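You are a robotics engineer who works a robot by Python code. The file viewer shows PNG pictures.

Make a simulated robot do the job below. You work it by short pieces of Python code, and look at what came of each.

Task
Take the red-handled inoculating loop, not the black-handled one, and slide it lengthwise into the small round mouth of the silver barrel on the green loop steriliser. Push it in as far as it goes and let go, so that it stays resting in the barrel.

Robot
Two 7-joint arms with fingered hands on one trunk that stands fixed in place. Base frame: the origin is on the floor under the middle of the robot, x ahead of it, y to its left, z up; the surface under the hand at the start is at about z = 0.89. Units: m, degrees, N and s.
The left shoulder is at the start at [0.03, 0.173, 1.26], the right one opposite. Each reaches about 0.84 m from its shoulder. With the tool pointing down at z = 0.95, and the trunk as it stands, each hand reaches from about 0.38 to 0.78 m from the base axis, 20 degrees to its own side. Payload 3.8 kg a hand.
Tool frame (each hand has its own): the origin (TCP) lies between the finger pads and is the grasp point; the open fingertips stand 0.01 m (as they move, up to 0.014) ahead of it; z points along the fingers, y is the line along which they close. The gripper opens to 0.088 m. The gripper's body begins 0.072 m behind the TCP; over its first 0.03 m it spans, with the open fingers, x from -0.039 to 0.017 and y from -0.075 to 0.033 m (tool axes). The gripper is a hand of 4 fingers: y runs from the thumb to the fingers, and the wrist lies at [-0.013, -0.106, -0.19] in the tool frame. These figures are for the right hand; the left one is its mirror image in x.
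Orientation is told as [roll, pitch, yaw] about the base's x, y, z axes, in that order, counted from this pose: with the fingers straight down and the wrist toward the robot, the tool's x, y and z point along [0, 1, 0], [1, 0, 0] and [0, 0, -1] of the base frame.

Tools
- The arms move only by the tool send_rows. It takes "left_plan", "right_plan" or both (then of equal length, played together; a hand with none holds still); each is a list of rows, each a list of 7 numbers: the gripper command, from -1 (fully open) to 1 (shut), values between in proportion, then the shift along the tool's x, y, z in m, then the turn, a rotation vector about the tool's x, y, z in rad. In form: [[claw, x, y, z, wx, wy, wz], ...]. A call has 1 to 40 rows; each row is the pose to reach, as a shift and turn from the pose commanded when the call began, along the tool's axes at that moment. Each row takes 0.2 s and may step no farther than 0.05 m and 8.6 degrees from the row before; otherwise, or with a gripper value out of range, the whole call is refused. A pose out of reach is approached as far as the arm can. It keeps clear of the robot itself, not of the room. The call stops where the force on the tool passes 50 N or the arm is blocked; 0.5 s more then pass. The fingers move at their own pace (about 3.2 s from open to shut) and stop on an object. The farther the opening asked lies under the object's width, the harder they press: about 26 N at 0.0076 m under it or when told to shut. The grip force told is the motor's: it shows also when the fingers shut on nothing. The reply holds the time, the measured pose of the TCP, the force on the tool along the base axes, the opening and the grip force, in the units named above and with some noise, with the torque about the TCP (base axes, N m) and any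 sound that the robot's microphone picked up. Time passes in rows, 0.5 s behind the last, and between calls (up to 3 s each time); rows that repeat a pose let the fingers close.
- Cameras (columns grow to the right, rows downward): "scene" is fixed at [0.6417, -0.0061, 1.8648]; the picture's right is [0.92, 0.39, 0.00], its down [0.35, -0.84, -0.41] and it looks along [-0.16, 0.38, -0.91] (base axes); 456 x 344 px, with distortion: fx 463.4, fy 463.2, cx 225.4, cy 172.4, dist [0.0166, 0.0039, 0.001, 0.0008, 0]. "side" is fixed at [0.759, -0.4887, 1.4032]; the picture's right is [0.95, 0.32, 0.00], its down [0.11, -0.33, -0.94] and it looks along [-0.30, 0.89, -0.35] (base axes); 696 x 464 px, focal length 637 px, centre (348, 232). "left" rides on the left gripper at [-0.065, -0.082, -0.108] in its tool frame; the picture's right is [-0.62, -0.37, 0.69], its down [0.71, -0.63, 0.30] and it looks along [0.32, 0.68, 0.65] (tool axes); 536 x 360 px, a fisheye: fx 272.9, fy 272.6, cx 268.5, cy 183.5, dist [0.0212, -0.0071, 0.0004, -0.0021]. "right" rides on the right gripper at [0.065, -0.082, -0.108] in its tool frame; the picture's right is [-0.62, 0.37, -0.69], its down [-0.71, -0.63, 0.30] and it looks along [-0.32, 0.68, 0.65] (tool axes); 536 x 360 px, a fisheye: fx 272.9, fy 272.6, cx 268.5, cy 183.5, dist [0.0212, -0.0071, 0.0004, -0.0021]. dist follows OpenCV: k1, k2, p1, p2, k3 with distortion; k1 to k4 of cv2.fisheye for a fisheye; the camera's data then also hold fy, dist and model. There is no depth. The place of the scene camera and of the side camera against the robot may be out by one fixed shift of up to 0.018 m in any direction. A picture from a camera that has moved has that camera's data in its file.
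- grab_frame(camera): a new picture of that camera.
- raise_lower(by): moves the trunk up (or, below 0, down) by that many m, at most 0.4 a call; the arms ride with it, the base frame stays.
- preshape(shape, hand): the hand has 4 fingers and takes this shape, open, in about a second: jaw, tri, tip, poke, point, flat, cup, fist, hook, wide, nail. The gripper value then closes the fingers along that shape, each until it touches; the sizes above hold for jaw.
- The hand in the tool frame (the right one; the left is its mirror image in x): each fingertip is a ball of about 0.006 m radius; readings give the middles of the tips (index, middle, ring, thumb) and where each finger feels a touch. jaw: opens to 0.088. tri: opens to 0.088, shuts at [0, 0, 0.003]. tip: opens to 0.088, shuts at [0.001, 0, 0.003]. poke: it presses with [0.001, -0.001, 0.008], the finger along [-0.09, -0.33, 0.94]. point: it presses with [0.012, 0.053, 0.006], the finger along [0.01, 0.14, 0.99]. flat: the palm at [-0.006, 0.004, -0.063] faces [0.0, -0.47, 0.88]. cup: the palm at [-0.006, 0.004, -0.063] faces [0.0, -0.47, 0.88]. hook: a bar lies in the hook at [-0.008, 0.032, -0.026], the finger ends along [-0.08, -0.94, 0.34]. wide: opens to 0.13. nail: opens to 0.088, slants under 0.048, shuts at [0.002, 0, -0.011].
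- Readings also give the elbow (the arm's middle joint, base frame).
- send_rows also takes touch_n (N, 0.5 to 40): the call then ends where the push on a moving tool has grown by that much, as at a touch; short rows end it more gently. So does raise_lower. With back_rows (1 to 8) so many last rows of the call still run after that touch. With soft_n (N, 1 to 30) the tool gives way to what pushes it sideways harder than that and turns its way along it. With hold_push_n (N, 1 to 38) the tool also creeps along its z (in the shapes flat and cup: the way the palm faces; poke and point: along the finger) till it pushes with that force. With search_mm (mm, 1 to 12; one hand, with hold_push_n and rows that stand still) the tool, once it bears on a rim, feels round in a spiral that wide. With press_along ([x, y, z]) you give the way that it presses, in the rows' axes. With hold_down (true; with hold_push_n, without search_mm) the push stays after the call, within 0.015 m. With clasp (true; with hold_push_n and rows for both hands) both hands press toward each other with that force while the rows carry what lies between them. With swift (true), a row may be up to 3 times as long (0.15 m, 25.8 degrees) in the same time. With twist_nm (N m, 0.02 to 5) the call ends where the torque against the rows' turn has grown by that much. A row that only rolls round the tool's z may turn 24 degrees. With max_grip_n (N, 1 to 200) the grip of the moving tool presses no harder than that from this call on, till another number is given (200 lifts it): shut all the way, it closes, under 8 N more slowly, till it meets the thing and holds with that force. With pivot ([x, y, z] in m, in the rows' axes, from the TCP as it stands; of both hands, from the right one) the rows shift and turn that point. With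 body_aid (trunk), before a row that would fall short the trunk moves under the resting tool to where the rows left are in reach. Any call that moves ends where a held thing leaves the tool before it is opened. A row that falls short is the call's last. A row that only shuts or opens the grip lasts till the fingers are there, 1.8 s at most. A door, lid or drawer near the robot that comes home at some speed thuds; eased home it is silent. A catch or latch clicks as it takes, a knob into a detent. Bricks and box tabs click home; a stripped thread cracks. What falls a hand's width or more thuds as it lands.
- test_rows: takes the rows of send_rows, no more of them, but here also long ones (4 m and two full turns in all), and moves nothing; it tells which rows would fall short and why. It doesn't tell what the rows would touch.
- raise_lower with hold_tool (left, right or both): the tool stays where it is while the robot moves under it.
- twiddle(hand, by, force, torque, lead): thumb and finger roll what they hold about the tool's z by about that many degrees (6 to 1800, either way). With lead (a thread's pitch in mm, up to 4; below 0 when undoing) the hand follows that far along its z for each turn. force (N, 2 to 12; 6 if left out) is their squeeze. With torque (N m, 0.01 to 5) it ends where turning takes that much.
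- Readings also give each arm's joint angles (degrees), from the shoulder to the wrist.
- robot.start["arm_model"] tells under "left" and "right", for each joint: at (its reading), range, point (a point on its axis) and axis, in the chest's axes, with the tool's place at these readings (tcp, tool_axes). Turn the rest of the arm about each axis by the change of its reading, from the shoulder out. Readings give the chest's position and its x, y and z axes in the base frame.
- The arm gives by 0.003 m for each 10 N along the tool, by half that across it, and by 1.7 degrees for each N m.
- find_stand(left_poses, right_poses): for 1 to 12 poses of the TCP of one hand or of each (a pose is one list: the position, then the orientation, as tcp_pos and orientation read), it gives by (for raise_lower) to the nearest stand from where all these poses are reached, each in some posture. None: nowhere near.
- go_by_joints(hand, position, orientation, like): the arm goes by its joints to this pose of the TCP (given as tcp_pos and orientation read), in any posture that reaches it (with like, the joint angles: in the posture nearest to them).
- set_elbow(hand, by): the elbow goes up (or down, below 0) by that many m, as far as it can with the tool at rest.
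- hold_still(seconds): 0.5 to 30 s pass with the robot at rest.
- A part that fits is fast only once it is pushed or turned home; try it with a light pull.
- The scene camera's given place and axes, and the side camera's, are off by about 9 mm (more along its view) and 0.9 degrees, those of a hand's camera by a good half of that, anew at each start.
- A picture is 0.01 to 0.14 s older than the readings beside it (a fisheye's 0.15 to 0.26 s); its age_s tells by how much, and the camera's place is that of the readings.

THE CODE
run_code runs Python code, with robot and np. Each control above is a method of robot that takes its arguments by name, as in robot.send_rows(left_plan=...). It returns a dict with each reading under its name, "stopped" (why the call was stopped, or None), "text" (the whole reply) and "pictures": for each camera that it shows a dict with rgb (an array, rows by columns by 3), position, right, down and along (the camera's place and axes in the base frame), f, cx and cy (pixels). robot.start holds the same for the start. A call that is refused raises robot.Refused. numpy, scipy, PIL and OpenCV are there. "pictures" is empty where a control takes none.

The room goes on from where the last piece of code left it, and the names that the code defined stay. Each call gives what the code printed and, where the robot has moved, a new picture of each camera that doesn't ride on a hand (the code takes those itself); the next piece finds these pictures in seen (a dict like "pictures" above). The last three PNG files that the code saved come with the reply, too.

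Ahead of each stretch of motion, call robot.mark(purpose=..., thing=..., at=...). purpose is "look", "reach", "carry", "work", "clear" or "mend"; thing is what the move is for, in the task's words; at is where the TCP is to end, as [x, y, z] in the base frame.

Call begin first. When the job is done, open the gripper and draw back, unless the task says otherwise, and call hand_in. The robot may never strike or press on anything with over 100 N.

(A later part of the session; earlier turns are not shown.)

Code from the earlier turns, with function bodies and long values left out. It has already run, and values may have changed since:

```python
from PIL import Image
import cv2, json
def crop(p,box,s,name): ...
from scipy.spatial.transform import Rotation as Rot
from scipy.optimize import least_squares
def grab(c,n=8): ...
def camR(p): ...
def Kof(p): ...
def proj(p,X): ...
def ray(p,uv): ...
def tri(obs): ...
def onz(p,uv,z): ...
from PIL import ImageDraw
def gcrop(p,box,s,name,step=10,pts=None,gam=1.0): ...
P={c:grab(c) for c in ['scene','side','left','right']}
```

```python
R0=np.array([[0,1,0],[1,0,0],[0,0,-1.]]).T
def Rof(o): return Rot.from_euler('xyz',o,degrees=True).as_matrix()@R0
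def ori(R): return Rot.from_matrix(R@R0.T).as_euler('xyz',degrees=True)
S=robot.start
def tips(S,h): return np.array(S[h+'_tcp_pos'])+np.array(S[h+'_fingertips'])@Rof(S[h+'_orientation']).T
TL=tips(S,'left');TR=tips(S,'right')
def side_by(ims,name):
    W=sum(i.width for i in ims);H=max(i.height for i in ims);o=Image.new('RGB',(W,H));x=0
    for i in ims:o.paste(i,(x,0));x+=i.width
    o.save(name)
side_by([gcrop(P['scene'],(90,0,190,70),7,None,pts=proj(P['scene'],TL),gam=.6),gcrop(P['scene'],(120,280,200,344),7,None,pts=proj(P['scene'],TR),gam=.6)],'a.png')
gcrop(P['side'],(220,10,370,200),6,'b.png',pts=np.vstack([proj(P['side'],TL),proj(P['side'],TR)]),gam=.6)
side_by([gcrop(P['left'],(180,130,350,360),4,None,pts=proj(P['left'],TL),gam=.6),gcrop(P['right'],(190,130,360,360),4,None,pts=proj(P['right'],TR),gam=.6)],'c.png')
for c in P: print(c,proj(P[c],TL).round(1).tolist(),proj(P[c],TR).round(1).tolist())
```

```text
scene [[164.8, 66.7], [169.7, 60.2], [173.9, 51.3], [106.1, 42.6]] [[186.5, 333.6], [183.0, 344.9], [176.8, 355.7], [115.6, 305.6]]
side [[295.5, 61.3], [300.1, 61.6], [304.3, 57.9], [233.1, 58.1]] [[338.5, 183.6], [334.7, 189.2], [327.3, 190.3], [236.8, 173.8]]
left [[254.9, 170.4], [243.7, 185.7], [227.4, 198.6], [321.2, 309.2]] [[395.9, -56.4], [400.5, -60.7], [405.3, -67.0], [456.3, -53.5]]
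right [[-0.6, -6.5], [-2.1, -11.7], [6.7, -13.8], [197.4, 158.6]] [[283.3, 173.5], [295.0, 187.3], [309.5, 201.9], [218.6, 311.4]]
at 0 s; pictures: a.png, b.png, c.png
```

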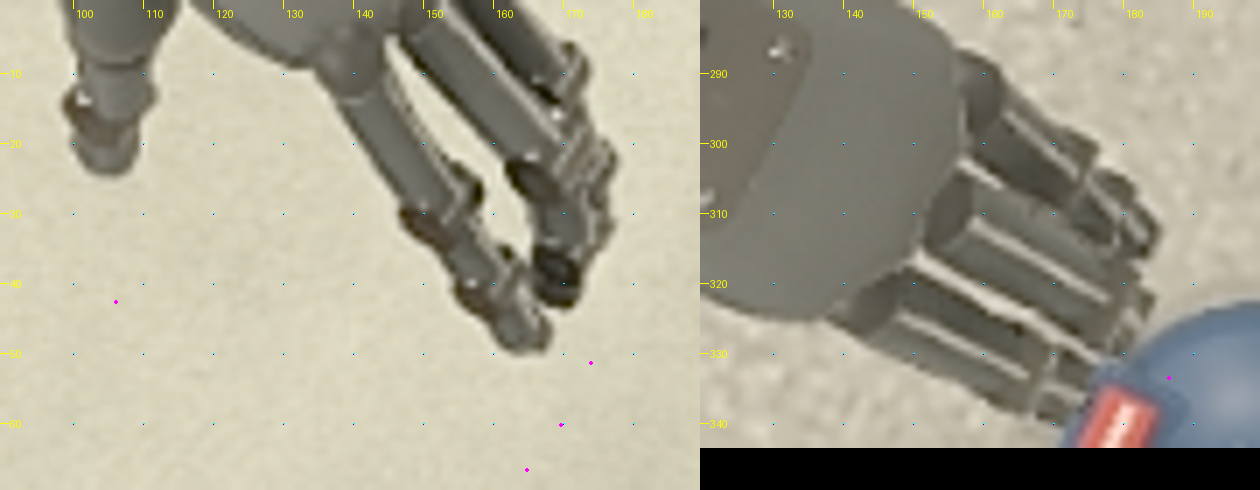

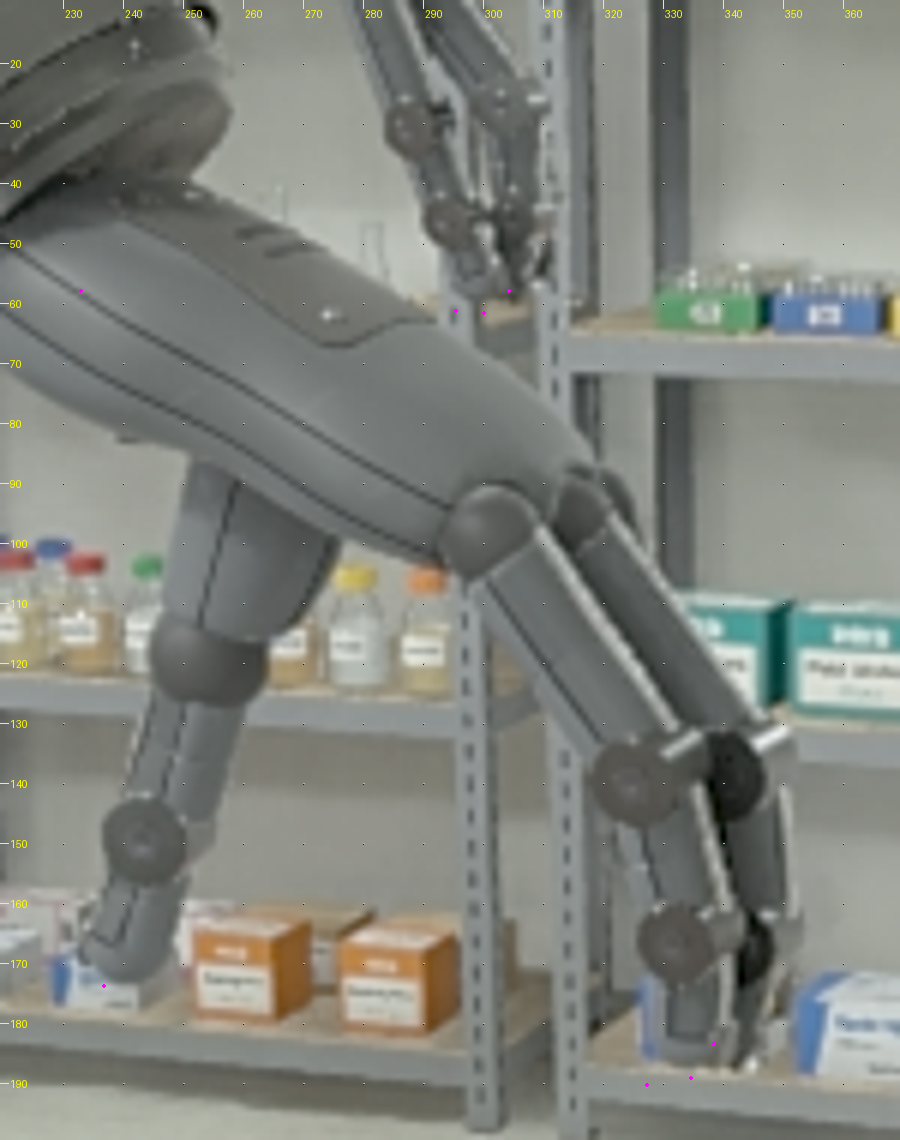

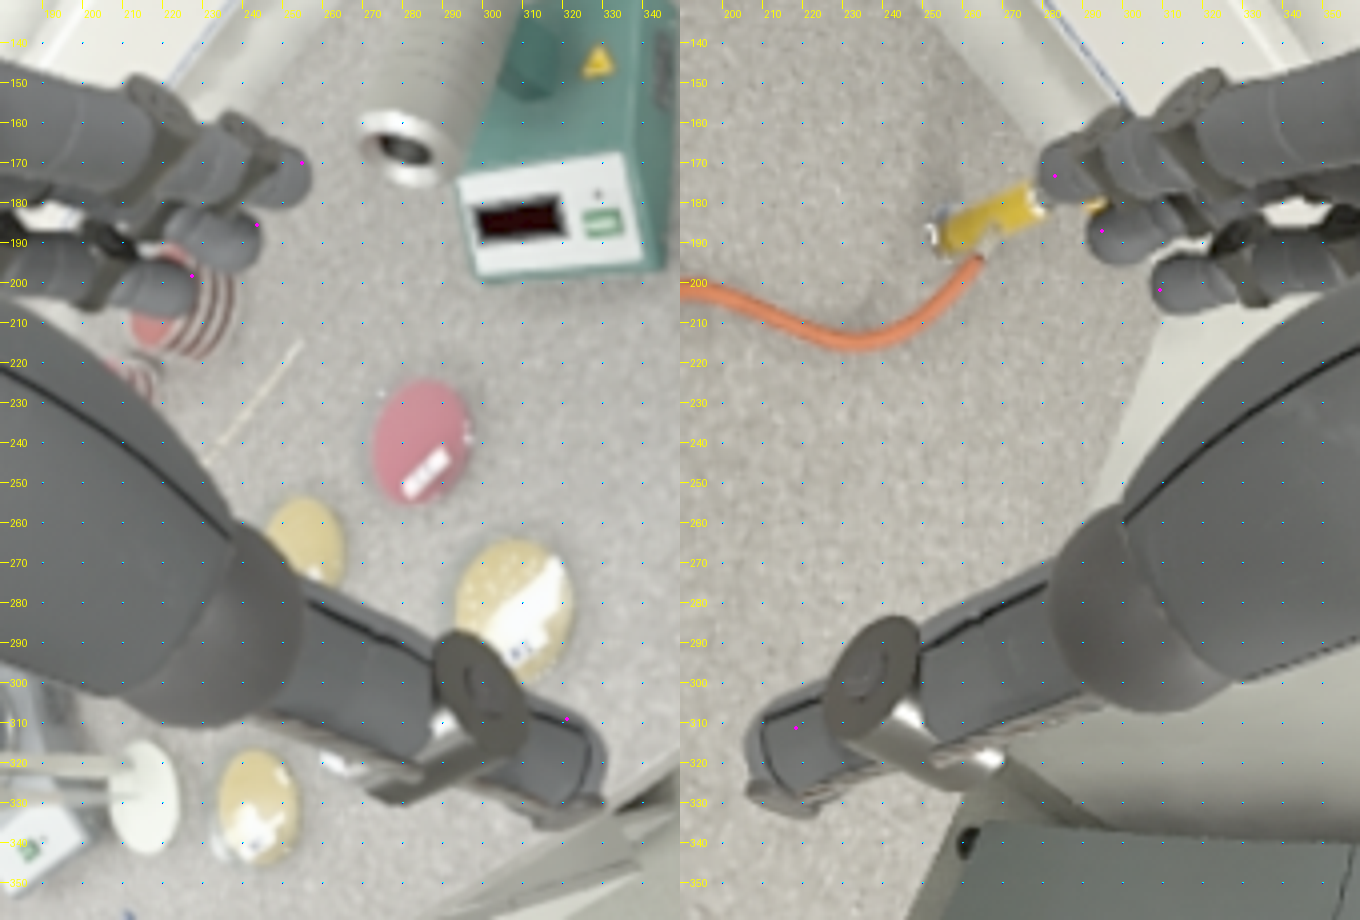

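```python
OBS={
'redR':dict(scene=(216.3,191.0),side=(359.3,333.6),left=(394.5,197.5)),
'redF':dict(scene=(197.2,231.8),side=(336.5,368.5),left=(429.3,160.4),right=(18.5,189.3)),
'blkR':dict(scene=(201.7,184.6),side=(336.5,330.2),left=(406.2,210.2)),
'blkF':dict(scene=(181.9,224.8),side=(311.8,364.3),left=(442,172.2),right=(1,203.5)),
'rk1':dict(scene=(190.6,267.5),side=(330.3,416.3),left=(448,135.5),right=(55.5,220)),
'rk2':dict(scene=(160.3,254.2),side=(280.8,406.3),left=(472.8,155.7),right=(26.5,251.5)),
'r1a':dict(scene=(195.5,254.5),side=(337,390.8),left=(438,140.3),right=(45.3,205.3)),
'r1b':dict(scene=(164.7,241),side=(287.5,381.8),left=(464.3,161),right=(13.5,236.5)),
'r2a':dict(scene=(206,233.5),side=(349.7,371.5),left=(422,159),right=(24,181.3)),
'r2b':dict(scene=(175.7,220.3),side=(302,363.5),left=(447.3,181)),
'r3a':dict(scene=(222.4,198.3),side=(368,341.3),left=(393,190)),
'r3b':dict(scene=(193,186),side=(323.7,334.3)),
'tri':dict(scene=(304.3,211.4),side=(490,326.5),left=(329.1,145.5),right=(68.5,60.7)),
'led':dict(scene=(287.6,182.5),left=(329,178),right=(28.8,59.3)),
'sw':dict(scene=(284.2,178.2),side=(451.5,312.5),left=(330.2,185.3),right=(21.4,61)),
'p1':dict(scene=(284,191.7),left=(334.7,167.7),right=(36.7,65.3)),
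'p2':dict(scene=(271.8,176.5),left=(340.3,194.3),right=(9.3,73.7)),
'p3':dict(left=(294,174),right=(51,19.5)),
'p4':dict(left=(299,198.5),right=(25.5,28)),
's1':dict(side=(434.8,327.5),right=(15,80.8)),
's2':dict(side=(492.7,370),right=(83.5,89)),
'bun':dict(side=(361.2,400.5),left=(441,29),right=(182.3,230.5)),
'pink':dict(scene=(314.5,118.6),side=(474,286),left=(284.7,239.7)),
'yel':dict(scene=(263.5,99.5),side=(404.3,276.7),left=(308,281.5)),
'yel2':dict(scene=(299,24.8),side=(432,232.3),left=(244,331.5)),
'swab':dict(scene=(374.5,123),left=(254,215.5)),
'plug':dict(scene=(435,302),left=(282,53.5),right=(214,23)),
'looptip':dict(side=(304.7,418.3),right=(69,246)),
'shaftend':dict(side=(321.7,391.5),right=(42,217.5),scene=(186.3,256)),
}
KN=[('scene',TL[0],(164,46)),('scene',TL[1],(168.7,39.5)),('scene',TL[3],(104.7,20.3)),
('side',TL[0],(298.3,55.3)),('side',TL[1],(303.5,55.5)),('side',TR[2],(334,181.5)),('side',TR[1],(340.5,181.5)),('side',TR[3],(241,166)),
('left',TL[0],(249,173)),('left',TL[1],(236,188.7)),('left',TL[2],(220.5,201)),('left',TL[3],(317,316)),
('right',TR[0],(287.5,171.8)),('right',TR[1],(299.7,187)),('right',TR[2],(316,200)),('right',TR[3],(219,314))]
cams=['scene','side','left','right']
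def adj(p,d):
    q=dict(p); R=camR(p); q['position']=p['position']+R@d[:3]
    R=R@Rot.from_rotvec(d[3:]).as_matrix(); q['right'],q['down'],q['along']=R.T; return q
names=list(OBS)
X0=np.array([tri([(P[c],uv) for c,uv in OBS[n].items()])[0] for n in names])
def res(x):
    D=x[:24].reshape(4,6); X=x[24:].reshape(-1,3); Q={c:adj(P[c],D[i]) for i,c in enumerate(cams)}
    r=[]
    for n,Xi in zip(names,X):
        for c,uv in OBS[n].items(): r+=list((proj(Q[c],Xi)[0]-uv)/(1.2 if n in('plug',) else .5))
    for c,Xk,uv in KN: r+=list((proj(Q[c],Xk)[0]-uv)/(1.5 if c in('scene','side') else 3))
    for i,c in enumerate(cams):
        r+=list(D[i,:3]/(.012 if i<2 else .003))+list(D[i,3:]/np.radians(.7 if i<2 else .4))
    return np.array(r)
s=least_squares(res,np.r_[np.zeros(24),X0.ravel()],loss='soft_l1',x_scale=.01)
D=s.x[:24].reshape(4,6); DD=dict(zip(cams,D)); Q={c:adj(P[c],DD[c]) for c in cams}
for c in cams: print(c,(DD[c][:3]*1000).round(1),np.degrees(DD[c][3:]).round(2),((Q[c]['position']-P[c]['position'])*1000).round(1))
XP=dict(zip(names,s.x[24:].reshape(-1,3)))
for n in names: print(n,XP[n].round(4),[(proj(Q[c],XP[n])[0]-uv).round(1).tolist() for c,uv in OBS[n].items()])
for c,Xk,uv in KN: print(c,(proj(Q[c],Xk)[0]-uv).round(1))
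```

```text
scene [-3.3 12.9  1.9] [-1.12  0.63 -1.21] [  1.3 -11.4  -7.1]
side [-6.6  7.7  4.1] [0.06 0.08 0.22] [-6.6 -1.  -8.7]
left [ 1.9 -1.   6.2] [ 0.07  0.5  -0.09] [ 4.2  0.1 -5.1]
right [-1.6  1.4  5. ] [ 0.23 -0.12 -0.3 ] [ 2.  -1.6 -4.8]
redR [0.4982 0.3093 0.9188] [[0.4, 0.0], [-0.3, 0.0], [-0.0, -0.0]]
redF [0.498  0.2097 0.9187] [[-0.1, -0.0], [-0.0, -0.0], [0.0, 0.1], [0.1, -0.1]]
blkR [0.4622 0.3096 0.9181] [[-0.0, 0.2], [-0.1, -0.0], [-0.2, 0.0]]
blkF [0.462  0.211  0.9178] [[-0.0, -0.2], [0.4, -0.3], [-0.1, 0.4], [0.5, 1.7]]
rk1 [0.5143 0.1402 0.8941] [[-0.1, 0.4], [0.0, -0.1], [-0.1, 0.1], [-0.1, -0.1]]
rk2 [0.4455 0.1406 0.8933] [[0.6, 0.3], [-0.1, -0.1], [0.1, 0.1], [-0.1, 0.1]]
r1a [0.5145 0.1653 0.9154] [[-0.2, 0.1], [0.0, 0.2], [0.3, -0.5], [-0.5, -0.6]]
r1b [0.4451 0.1656 0.9146] [[0.4, 0.1], [0.1, -0.1], [-0.3, 0.1], [-0.0, 0.9]]
r2a [0.5145 0.2159 0.9131] [[-0.4, -0.5], [-0.2, 0.3], [0.1, -0.2], [0.2, -1.2]]
r2b [0.4449 0.2153 0.9126] [[-0.1, 0.0], [-0.1, 0.0], [-0.2, -0.0]]
r3a [0.5148 0.3013 0.9131] [[-0.2, -0.2], [0.1, 0.1], [-0.0, -0.1]]
r3b [0.4449 0.301  0.9125] [[-0.1, -0.0], [0.0, 0.0]]
tri [0.686  0.3306 0.9524] [[0.0, -0.1], [0.0, -0.0], [-0.0, 0.0], [0.1, 0.2]]
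led [0.6319 0.3815 0.9406] [[0.0, -0.1], [0.2, 0.0], [0.0, -0.1]]
sw [0.6215 0.3913 0.9335] [[0.1, -0.2], [0.0, 0.1], [0.1, -0.2], [-0.1, -0.0]]
p1 [0.6328 0.355  0.9502] [[0.2, -0.1], [0.2, -0.2], [-0.2, 0.0]]
p2 [0.595  0.3897 0.9196] [[0.1, -0.0], [-0.0, -0.1], [-0.1, 0.1]]
p3 [0.7084 0.4388 0.9522] [[-0.0, -0.0], [-0.0, 0.0]]
p4 [0.6732 0.4764 0.917 ] [[0.2, 0.1], [0.1, -0.1]]
s1 [0.5997 0.3745 0.9124] [[-0.1, 0.0], [0.0, -0.1]]
s2 [0.6984 0.2849 0.9113] [[0.2, -0.1], [-0.1, 0.3]]
bun [0.5981 0.0016 1.0295] [[-0.4, 0.1], [-0.4, 0.0], [0.1, -0.3]]
pink [0.6317 0.5801 0.8954] [[-0.3, 0.4], [0.2, -0.1], [-0.1, 0.3]]
yel [0.5014 0.5792 0.8957] [[-0.1, 0.4], [0.1, -0.1], [-0.2, 0.2]]
yel2 [0.5015 0.832  0.8946] [[0.3, -0.1], [-0.3, 0.0], [0.1, -0.1]]
swab [0.7659 0.6278 0.8981] [[0.1, -0.3], [0.4, -0.2]]
plug [0.9367 0.2301 1.0556] [[0.0, -0.3], [-0.3, 0.1], [0.3, 0.5]]
looptip [0.4979 0.0965 0.9181] [[0.0, -0.0], [-0.0, 0.0]]
shaftend [0.4979 0.1543 0.9182] [[0.2, 0.0], [0.1, -0.1], [-0.7, -0.1]]
scene [-0.1  0.3]
scene [0.2 0.4]
scene [0.1 0.2]
side [0.3 0.4]
side [-0.3  0.6]
side [-0.1  0.1]
side [ 0.7 -0.9]
side [1.  0.1]
left [ 0.  -1.3]
left [ 1.6 -1.2]
left [ 0.4 -0.2]
left [-0.1  1.8]
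right [-0.7  0.5]
right [-1.  -0.3]
right [-2.6  1.8]
right [0.9 0.7]
at 0 s; pictures: none, as the robot has not moved
```

```python
def unit(v): v=np.array(v,float); return v/np.linalg.norm(v)
M,e=tri([(Q['scene'],(310.8,147.3)),(Q['left'],(281,167))]);print(M,e)
B,e=tri([(Q['scene'],(340.2,214.5)),(Q['side'],(539.7,292.3))]);print(B,e)
a=unit(B-M);print(a,np.linalg.norm(B-M),np.degrees(np.arcsin(a[2])),np.degrees(np.arctan2(a[1],a[0])))
for n1,n2 in [('s1','s2'),('p1','p3'),('p2','p4')]:
    d=XP[n2]-XP[n1];print(np.degrees(np.arctan2(d[1],d[0])))
def circ(C,a,r,n=48):
    u=unit(np.cross(a,[0,0,1]));v=np.cross(a,u);t=np.linspace(0,2*np.pi,n,endpoint=False)
    return C+r*(np.outer(np.cos(t),u)+np.outer(np.sin(t),v))
pts=np.vstack([circ(M,a,.029),circ(M,a,.016,24),circ(B,a,.032),circ(M+.004*a,a,.032),[M]])
gcrop(Q['left'],(255,95,325,185),12,'a.png',pts=proj(Q['left'],pts))
gcrop(Q['scene'],(285,132,370,230),10,'b.png',pts=proj(Q['scene'],pts))
gcrop(Q['side'],(450,205,570,320),9,'c.png',pts=proj(Q['side'],pts))
```

```text
[0.64835101 0.41751816 1.05763933] [array([ 0., -0.]), array([ 0., -0.])]
[0.74761006 0.32776423 1.01659877] [array([-0., -0.]), array([ 0., -0.])]
[ 0.7091297  -0.64122296 -0.2932033 ] 0.13997304400713467 -17.049830822687884 -42.12112628589375
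-42.24458922977522
47.93279518847391
47.95101921859852
at 0 s; pictures: a.png, b.png, c.png
```

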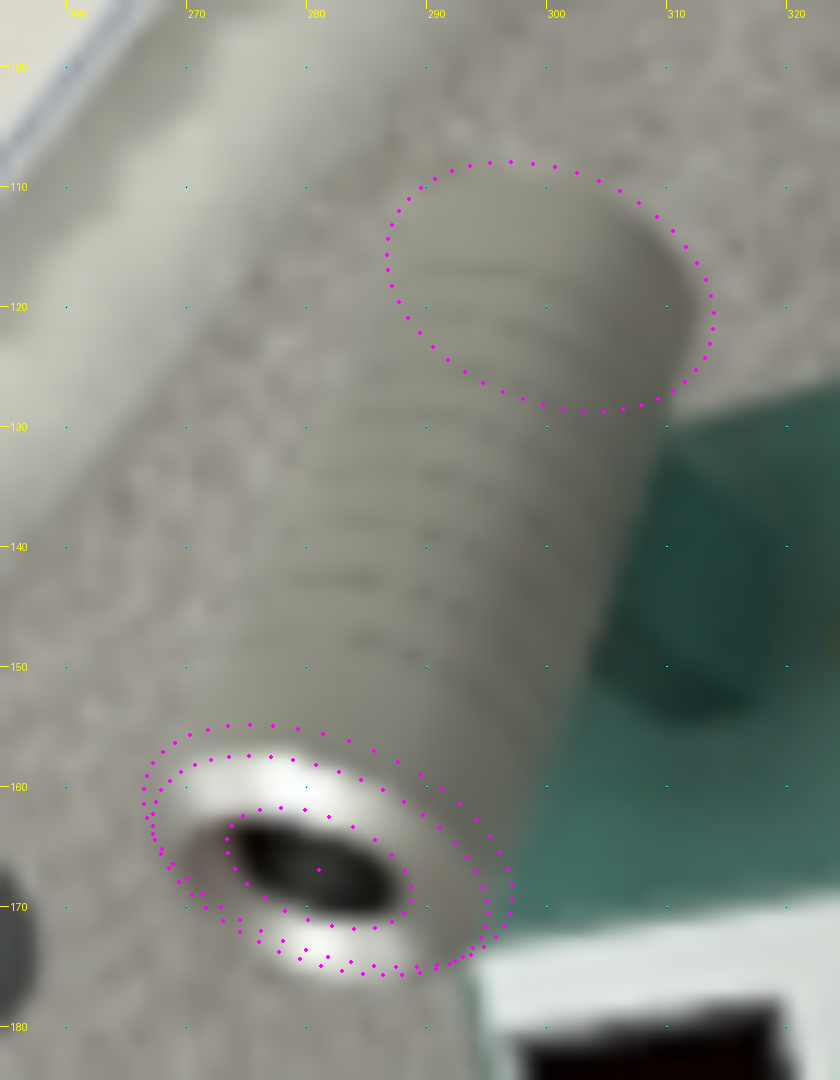

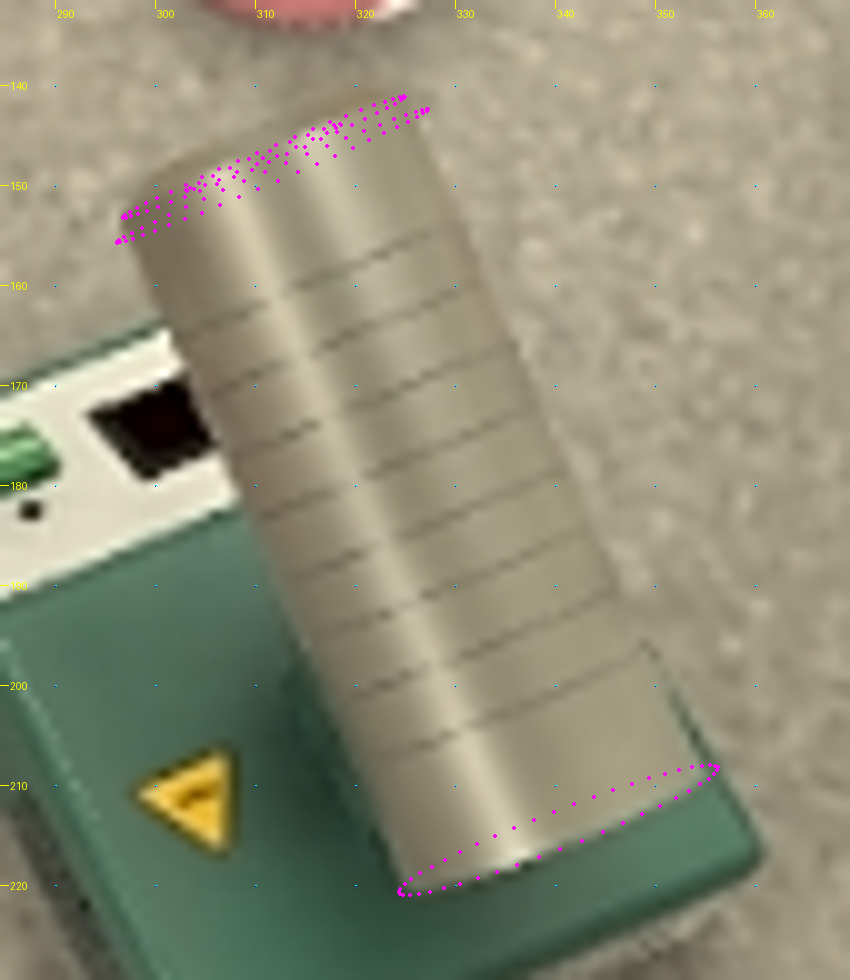

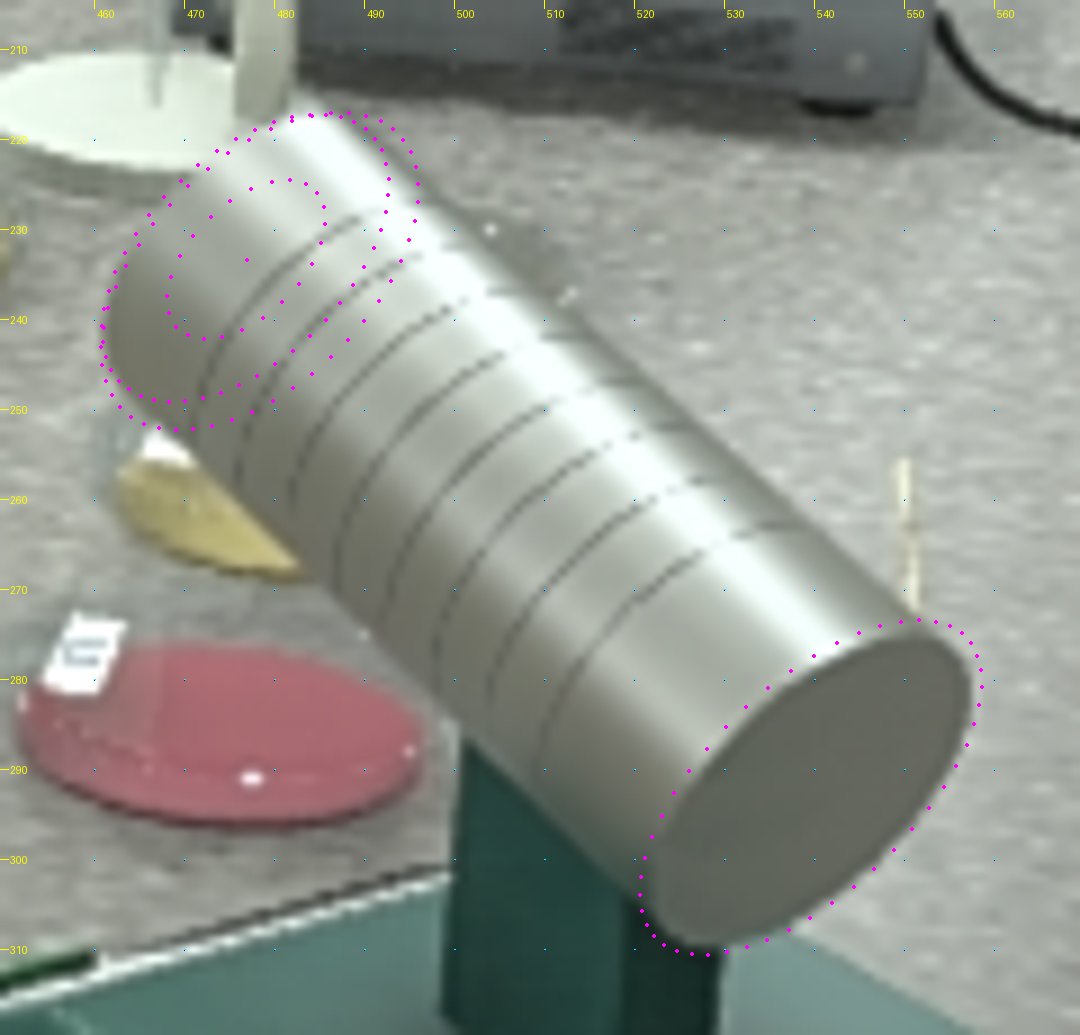

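```python
r=robot.grab_frame(camera='left');print(r.keys())
print(P['left']['position'],[robot.grab_frame(camera='left')['pictures']['left']['position'] for i in range(3)])
from scipy.spatial.transform import Slerp
cmdP=np.array([0.3502,0.3498,1.3163]);cmdR=Rof([0,0,0])
def row(g,p,R): return [float(g)]+list(map(float,cmdR.T@(np.array(p)-cmdP)))+list(map(float,Rot.from_matrix(cmdR.T@R).as_rotvec()))
def gw(w): return 1-2*w/0.088
G=np.array([0.498,0.265,0.9190])
xt=-a; yt=unit(np.cross([0,0,-1],xt)); zt=np.cross(xt,yt); RI=np.array([xt,yt,zt]).T; print(ori(RI))
way=[(G+[0,0,.05],R0),(G,R0),(G+[0,0,.08],R0),(M-a*.2,RI),(M-a*.1,RI),(M-a*.03,RI)]
t=robot.test_rows(left_plan=[row(0,p,R) for p,R in way]);print(t['text'])
print(robot.find_stand(left_poses=[list(p)+list(ori(R)) for p,R in way])['text'])
```

```text
dict_keys(['stopped', 'text', 'taken', 'pictures'])
[0.267  0.2859 1.4239] [array([0.267 , 0.2859, 1.4239]), array([0.267 , 0.2859, 1.4239]), array([0.267 , 0.2859, 1.4239])]
[17.04983082  0.         47.87887371]
every row is in reach
left fingertips at the last pose, as now bent (base frame): [[0.663, 0.47, 1.063], [0.654, 0.48, 1.066], [0.644, 0.489, 1.073], [0.593, 0.4, 1.065]]
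by: 0.0
at 0 s; pictures: scene, side
```

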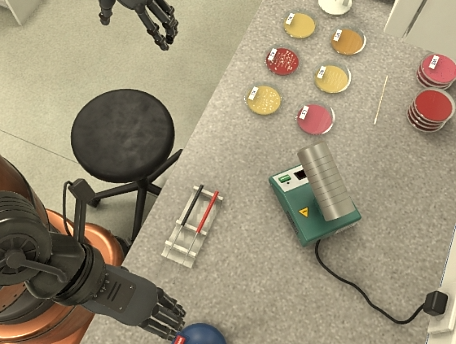

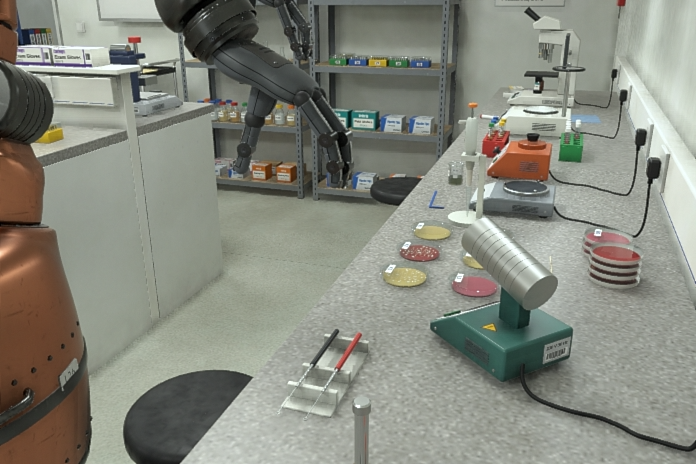

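```python
def smooth(t): return t*t*(3-2*t)
def send(poses,**kw):
    global cmdP,cmdR,last
    r=robot.send_rows(left_plan=[row(g,p,R) for g,p,R in poses],**kw); last=r
    if r['stopped'] is None: cmdP=np.array(poses[-1][1],float);cmdR=poses[-1][2]
    else: cmdP=np.array(r['left_tcp_pos']);cmdR=Rof(r['left_orientation'])
    print('\n'.join(l for l in r['text'].split('\n') if not l.startswith('right_')));print('stopped',r['stopped'])
    return r
robot.mark(purpose='reach',thing='red-handled inoculating loop',at=G.tolist())
r=robot.preshape(shape='tri',hand='left');print(r['left_fingertips'],r['left_tcp_pos'])
H=G+[0,0,.035];p0=cmdP.copy();c1=H+[0,0,.14]
n=16;poses=[]
for i in range(1,n+1):
    t=smooth(i/n);poses.append((gw(.028),(1-t)**2*p0+2*t*(1-t)*c1+t*t*H,R0))
r=send(poses)
P1={c:grab(c) for c in ['scene','side','left']};Q1={c:adj(P1[c],DD[c]) for c in P1};S1=r
pts=np.vstack([list(XP.values()),tips(r,'left')])
gcrop(Q1['left'],(0,0,536,360),2.5,'a.png',step=20,pts=proj(Q1['left'],pts))
gcrop(Q1['side'],(260,230,400,430),6,'b.png',pts=proj(Q1['side'],pts),gam=.8)
gcrop(Q1['scene'],(140,160,250,290),8,'c.png',pts=proj(Q1['scene'],pts),gam=.8)
```

```text
[[-0.007, 0.0488, 0.0017], [0.0069, 0.0498, 0.0028], [0.021, -0.0069, -0.0424], [-0.0006, -0.0504, 0.001]] [0.3503, 0.3492, 1.3167]
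clock: 4.6
left_tcp_pos: [0.4982, 0.2648, 0.9527]
left_orientation: [0.0, 0.2, -0.2]
left_ft_force: [0.8, -0.3, 0.2]
left_torque: [0.0, 0.01, 0.0]
left_width: 0.0305
left_grip_force: 0.1
left_shape: tri
left_fingertips: [[-0.007, 0.0197, 0.0025], [0.0072, 0.0194, 0.0032], [0.0209, -0.0059, -0.0472], [-0.0005, -0.0213, 0.0014]]
left_joint angles: [-6.3, 52.5, -33.2, 114.9, -29.9, -27.7, 19.5]
left_elbow: [0.3035, 0.2188, 1.4237]
left joints allow a turn about the tool's z of: [330.0, -210.0]
trunk travel left (down, up): [-0.267, 0.323]
chest position: [-0.0005, -0.0003, 1.2602]
chest axes: [[1.0, 0.0, -0.0003], [0.0, 1.0, 0.0001], [0.0003, -0.0001, 1.0]]
stopped None
at 5 s; pictures: scene, side, a.png, b.png, c.png
```

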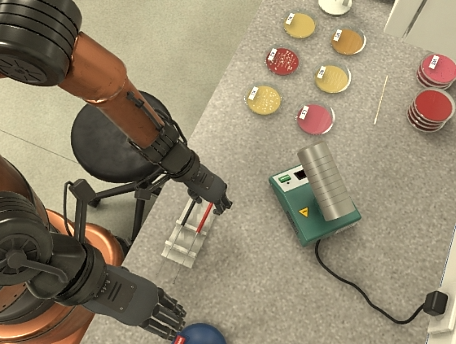

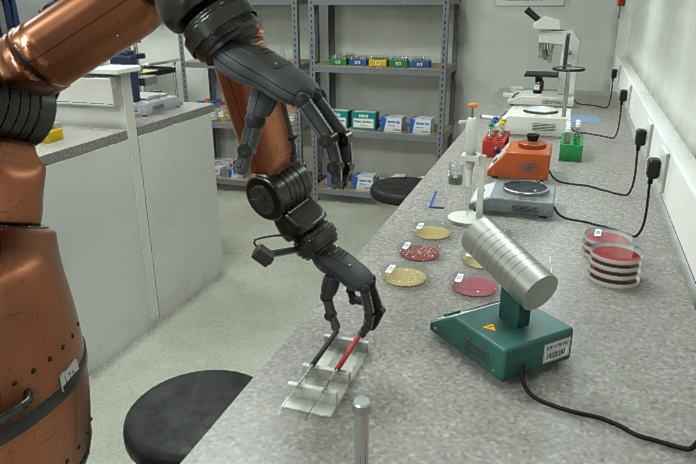

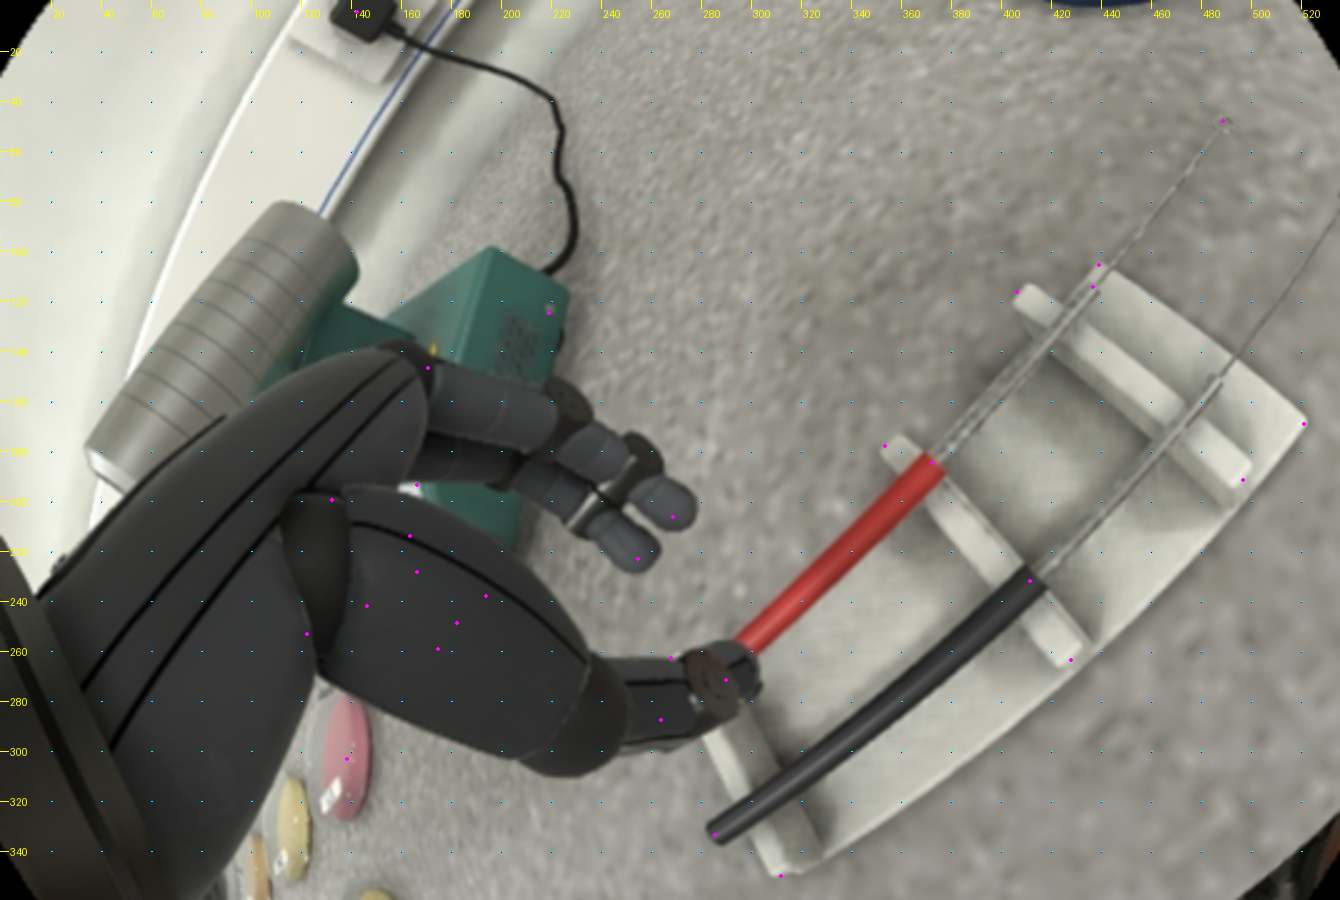

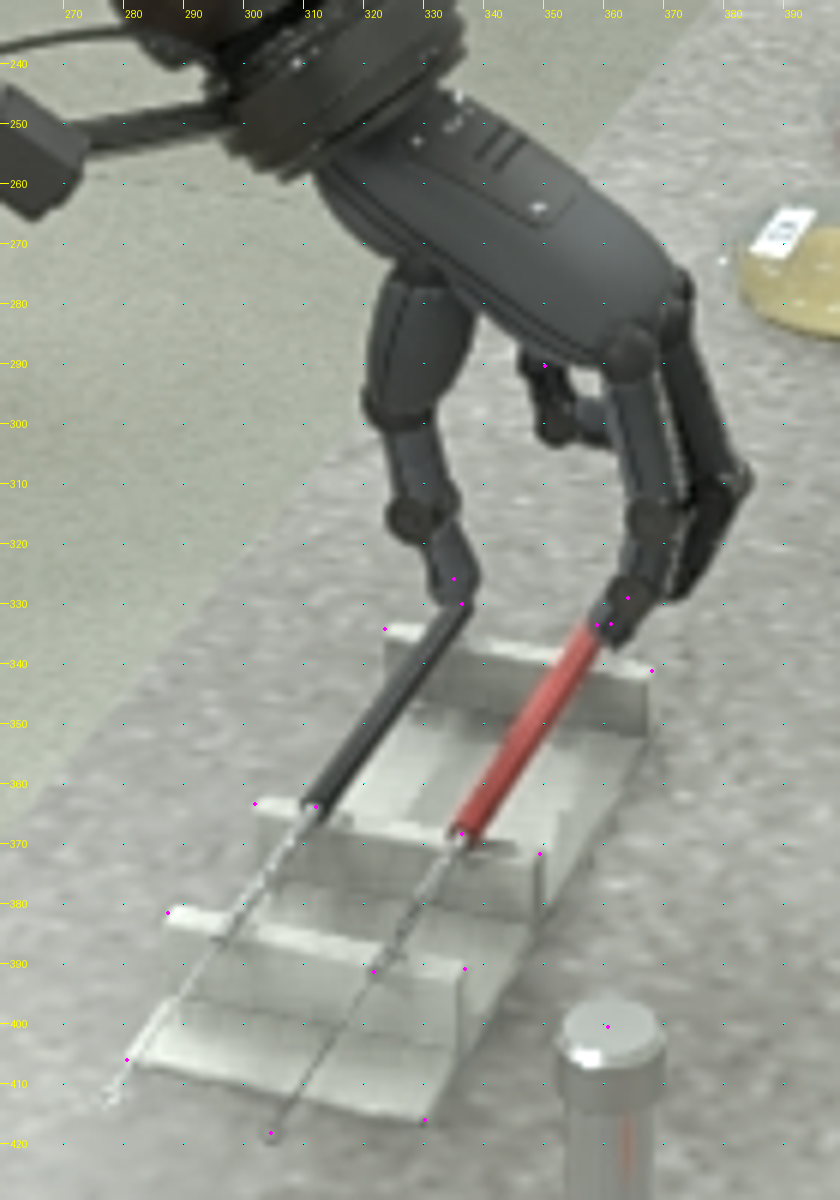

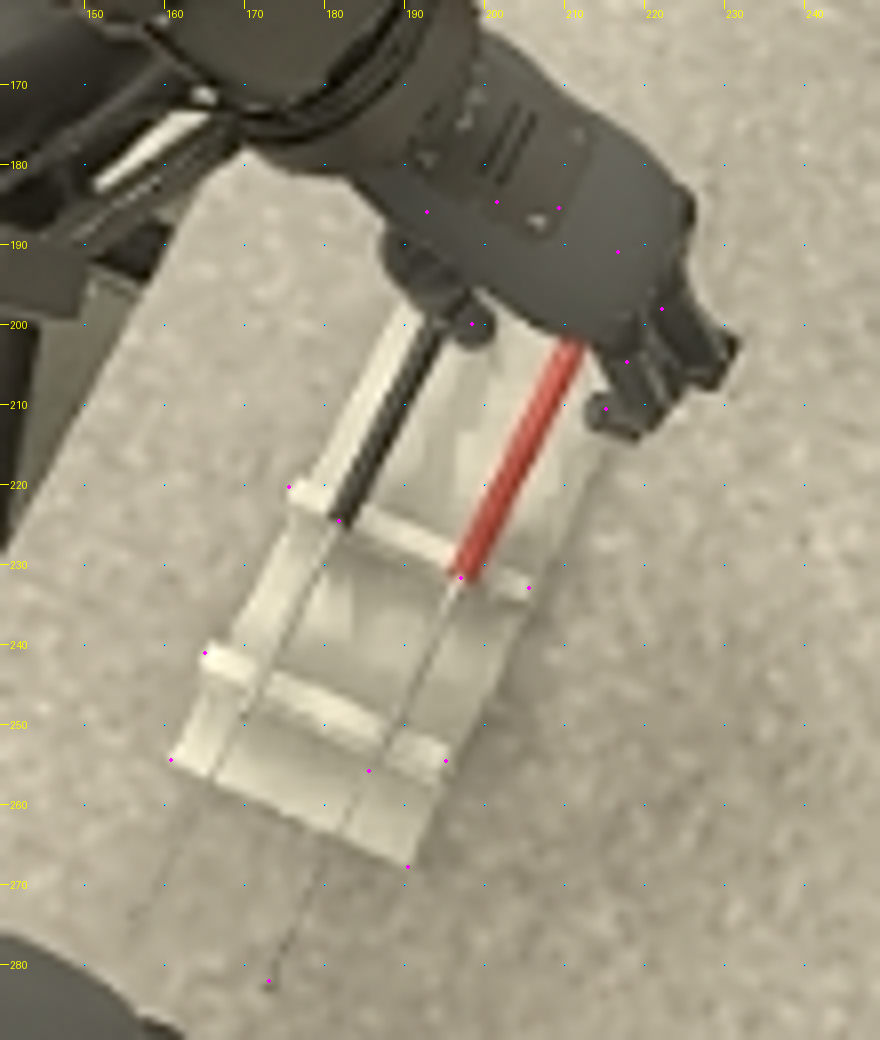

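```python
G=np.array([0.4985,0.265,0.9213])
robot.mark(purpose='reach',thing='red-handled inoculating loop',at=G.tolist())
p0=cmdP.copy();n=5
poses=[(gw(.022),p0+(G-p0)*smooth(i/n),R0) for i in range(1,n+1)]+[(1,G,R0)]
r=send(poses,max_grip_n=12)
P2={c:grab(c) for c in ['scene','side','left']};Q2={c:adj(P2[c],DD[c]) for c in P2};S2=r
pts=np.vstack([list(XP.values()),tips(r,'left')])
gcrop(Q2['left'],(200,60,536,360),4,'a.png',step=20,pts=proj(Q2['left'],pts))
gcrop(Q2['side'],(270,290,400,430),8,'b.png',pts=proj(Q2['side'],pts),gam=.8)
```

```text
clock: 7.7
left_tcp_pos: [0.4991, 0.2632, 0.9219]
left_orientation: [0.0, 0.1, -0.1]
left_ft_force: [0.3, -1.0, 3.9]
left_torque: [0.0, 0.01, 0.02]
left_width: 0.0036
left_grip_force: 5.4
left_shape: tri
left_fingertips: [[-0.0074, 0.0045, 0.0028], [0.0078, 0.0049, 0.0026], [0.0207, -0.0066, -0.0513], [-0.0002, -0.0087, 0.0014]]
left_touch: [[-0.008, 0.0012, 0.0049], [0.0084, 0.0003, 0.004], -, [-0.0006, -0.0052, 0.0035]]
left_joint angles: [-4.4, 57.8, -32.6, 112.3, -28.0, -30.8, 18.8]
left_elbow: [0.3193, 0.2201, 1.3976]
left joints allow a turn about the tool's z of: [330.0, -210.0]
trunk travel left (down, up): [-0.267, 0.323]
chest position: [-0.0007, -0.0002, 1.2603]
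chest axes: [[1.0, 0.0, -0.0001], [0.0, 1.0, 0.0], [0.0001, 0.0, 1.0]]
stopped None
at 8 s; pictures: scene, side, a.png, b.png
```

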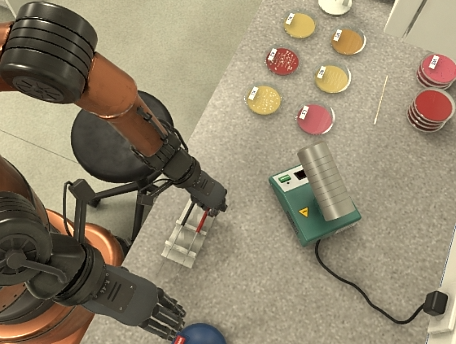

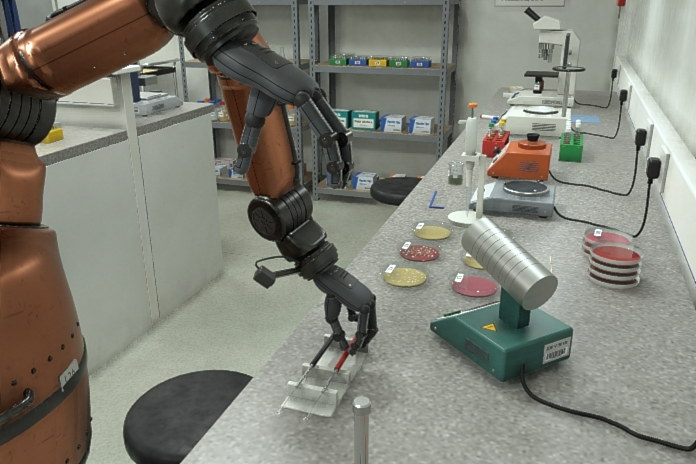

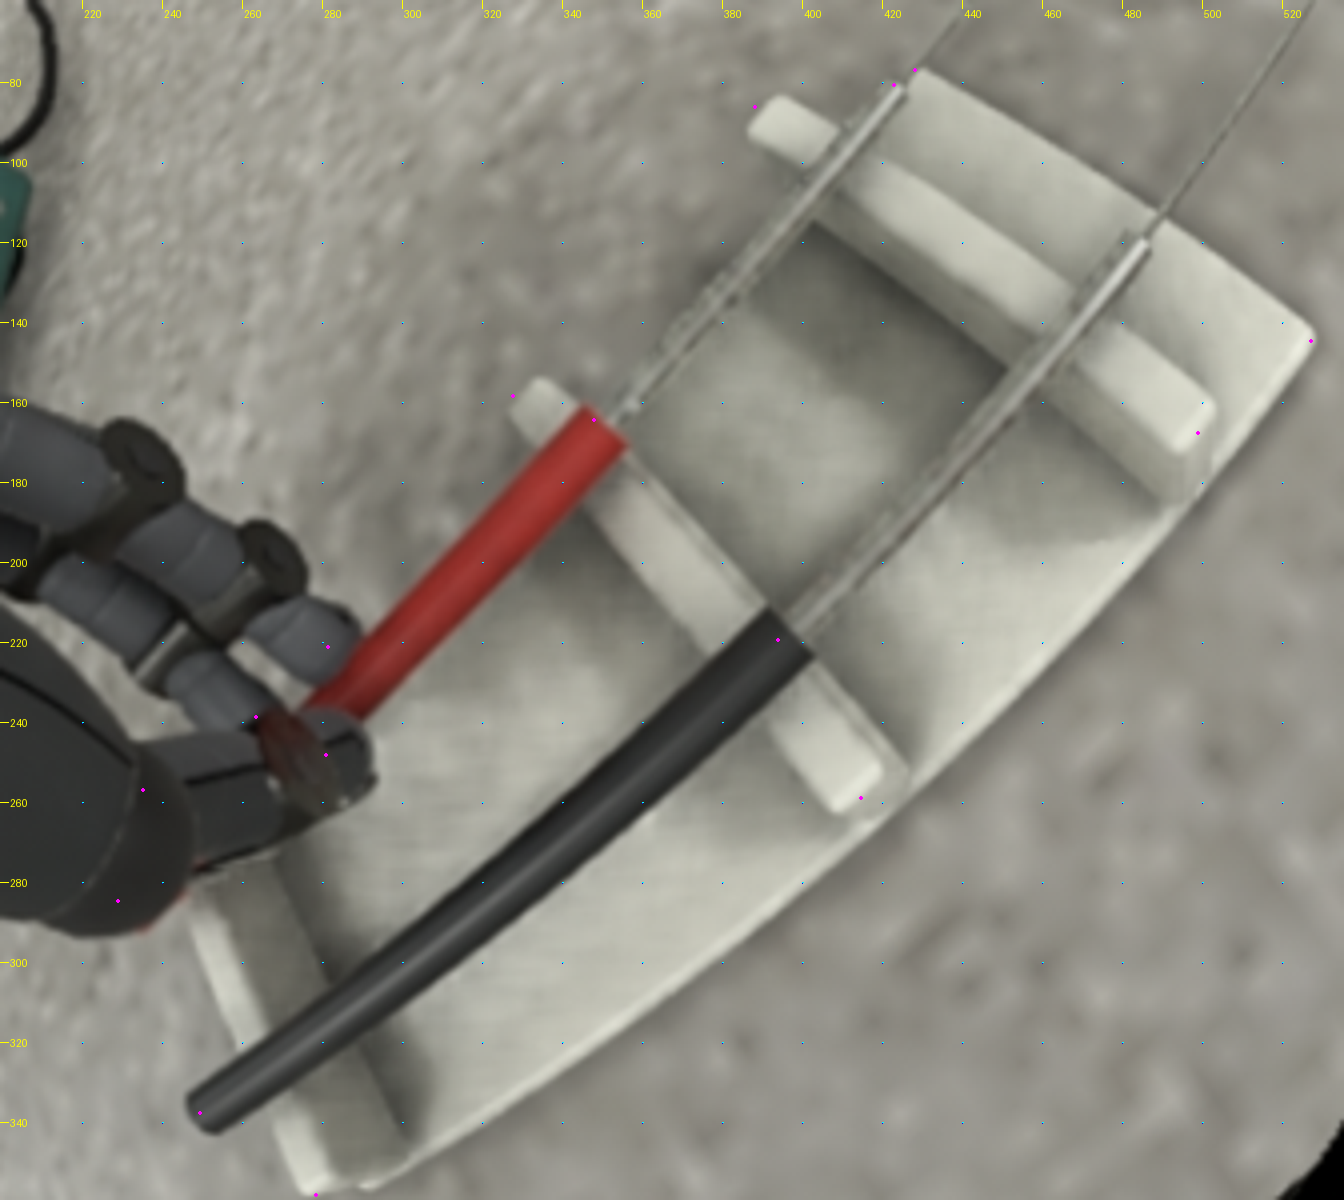

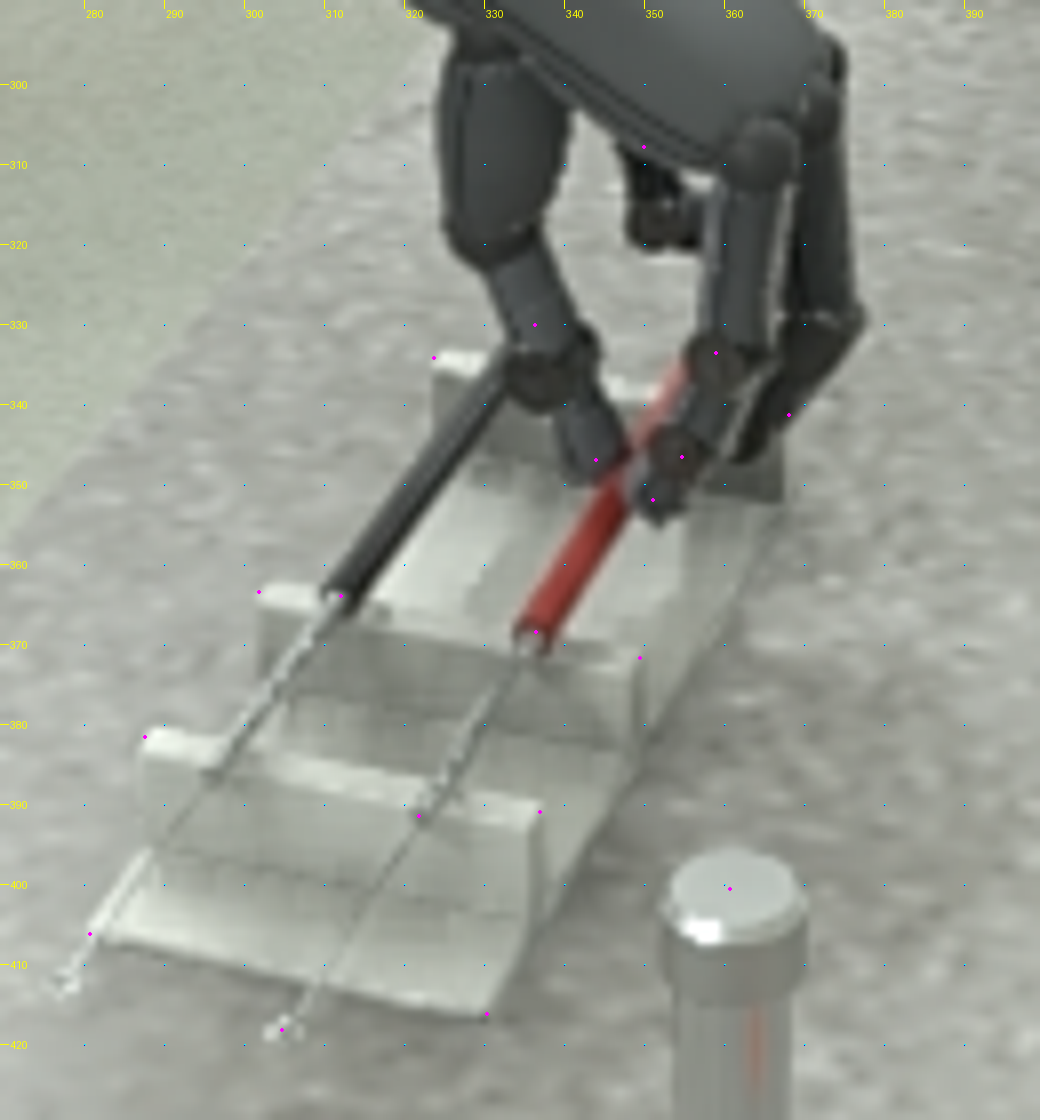

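```python
G2=np.array([0.4980,0.265,0.9168])
robot.mark(purpose='mend',thing='red-handled inoculating loop',at=G2.tolist())
poses=[(gw(.014),G,R0),(gw(.014),(G+G2)/2,R0),(gw(.014),G2,R0),(1,G2,R0)]
r=send(poses,max_grip_n=12)
P3={c:grab(c) for c in ['scene','side','left']};Q3={c:adj(P3[c],DD[c]) for c in P3};S3=r
pts=np.vstack([list(XP.values()),tips(r,'left')])
gcrop(Q3['left'],(200,0,536,360),3.5,'a.png',step=20,pts=proj(Q3['left'],pts))
gcrop(Q3['side'],(270,290,400,430),8,'b.png',pts=proj(Q3['side'],pts),gam=.8)
```

```text
clock: 10.7
left_tcp_pos: [0.4984, 0.2645, 0.9162]
left_orientation: [0.0, 0.1, -0.1]
left_ft_force: [-0.7, -0.4, 0.5]
left_torque: [-0.01, -0.02, 0.02]
left_width: 0.0001
left_grip_force: 12.1
left_shape: tri
left_fingertips: [[-0.008, 0.0033, 0.0027], [0.0077, 0.0022, 0.002], [0.0207, -0.0066, -0.0513], [-0.0005, -0.0001, 0.0004]]
left_touch: [[-0.0072, 0.0069, -0.0103], -, -, -]
left_joint angles: [-3.9, 58.8, -32.5, 111.9, -27.7, -31.3, 18.6]
left_elbow: [0.3207, 0.2208, 1.3923]
left joints allow a turn about the tool's z of: [330.0, -200.0]
trunk travel left (down, up): [-0.267, 0.323]
chest position: [-0.0005, -0.0001, 1.2603]
chest axes: [[1.0, 0.0, -0.0003], [0.0, 1.0, -0.0001], [0.0003, 0.0001, 1.0]]
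stopped None
at 11 s; pictures: scene, side, a.png, b.png
```

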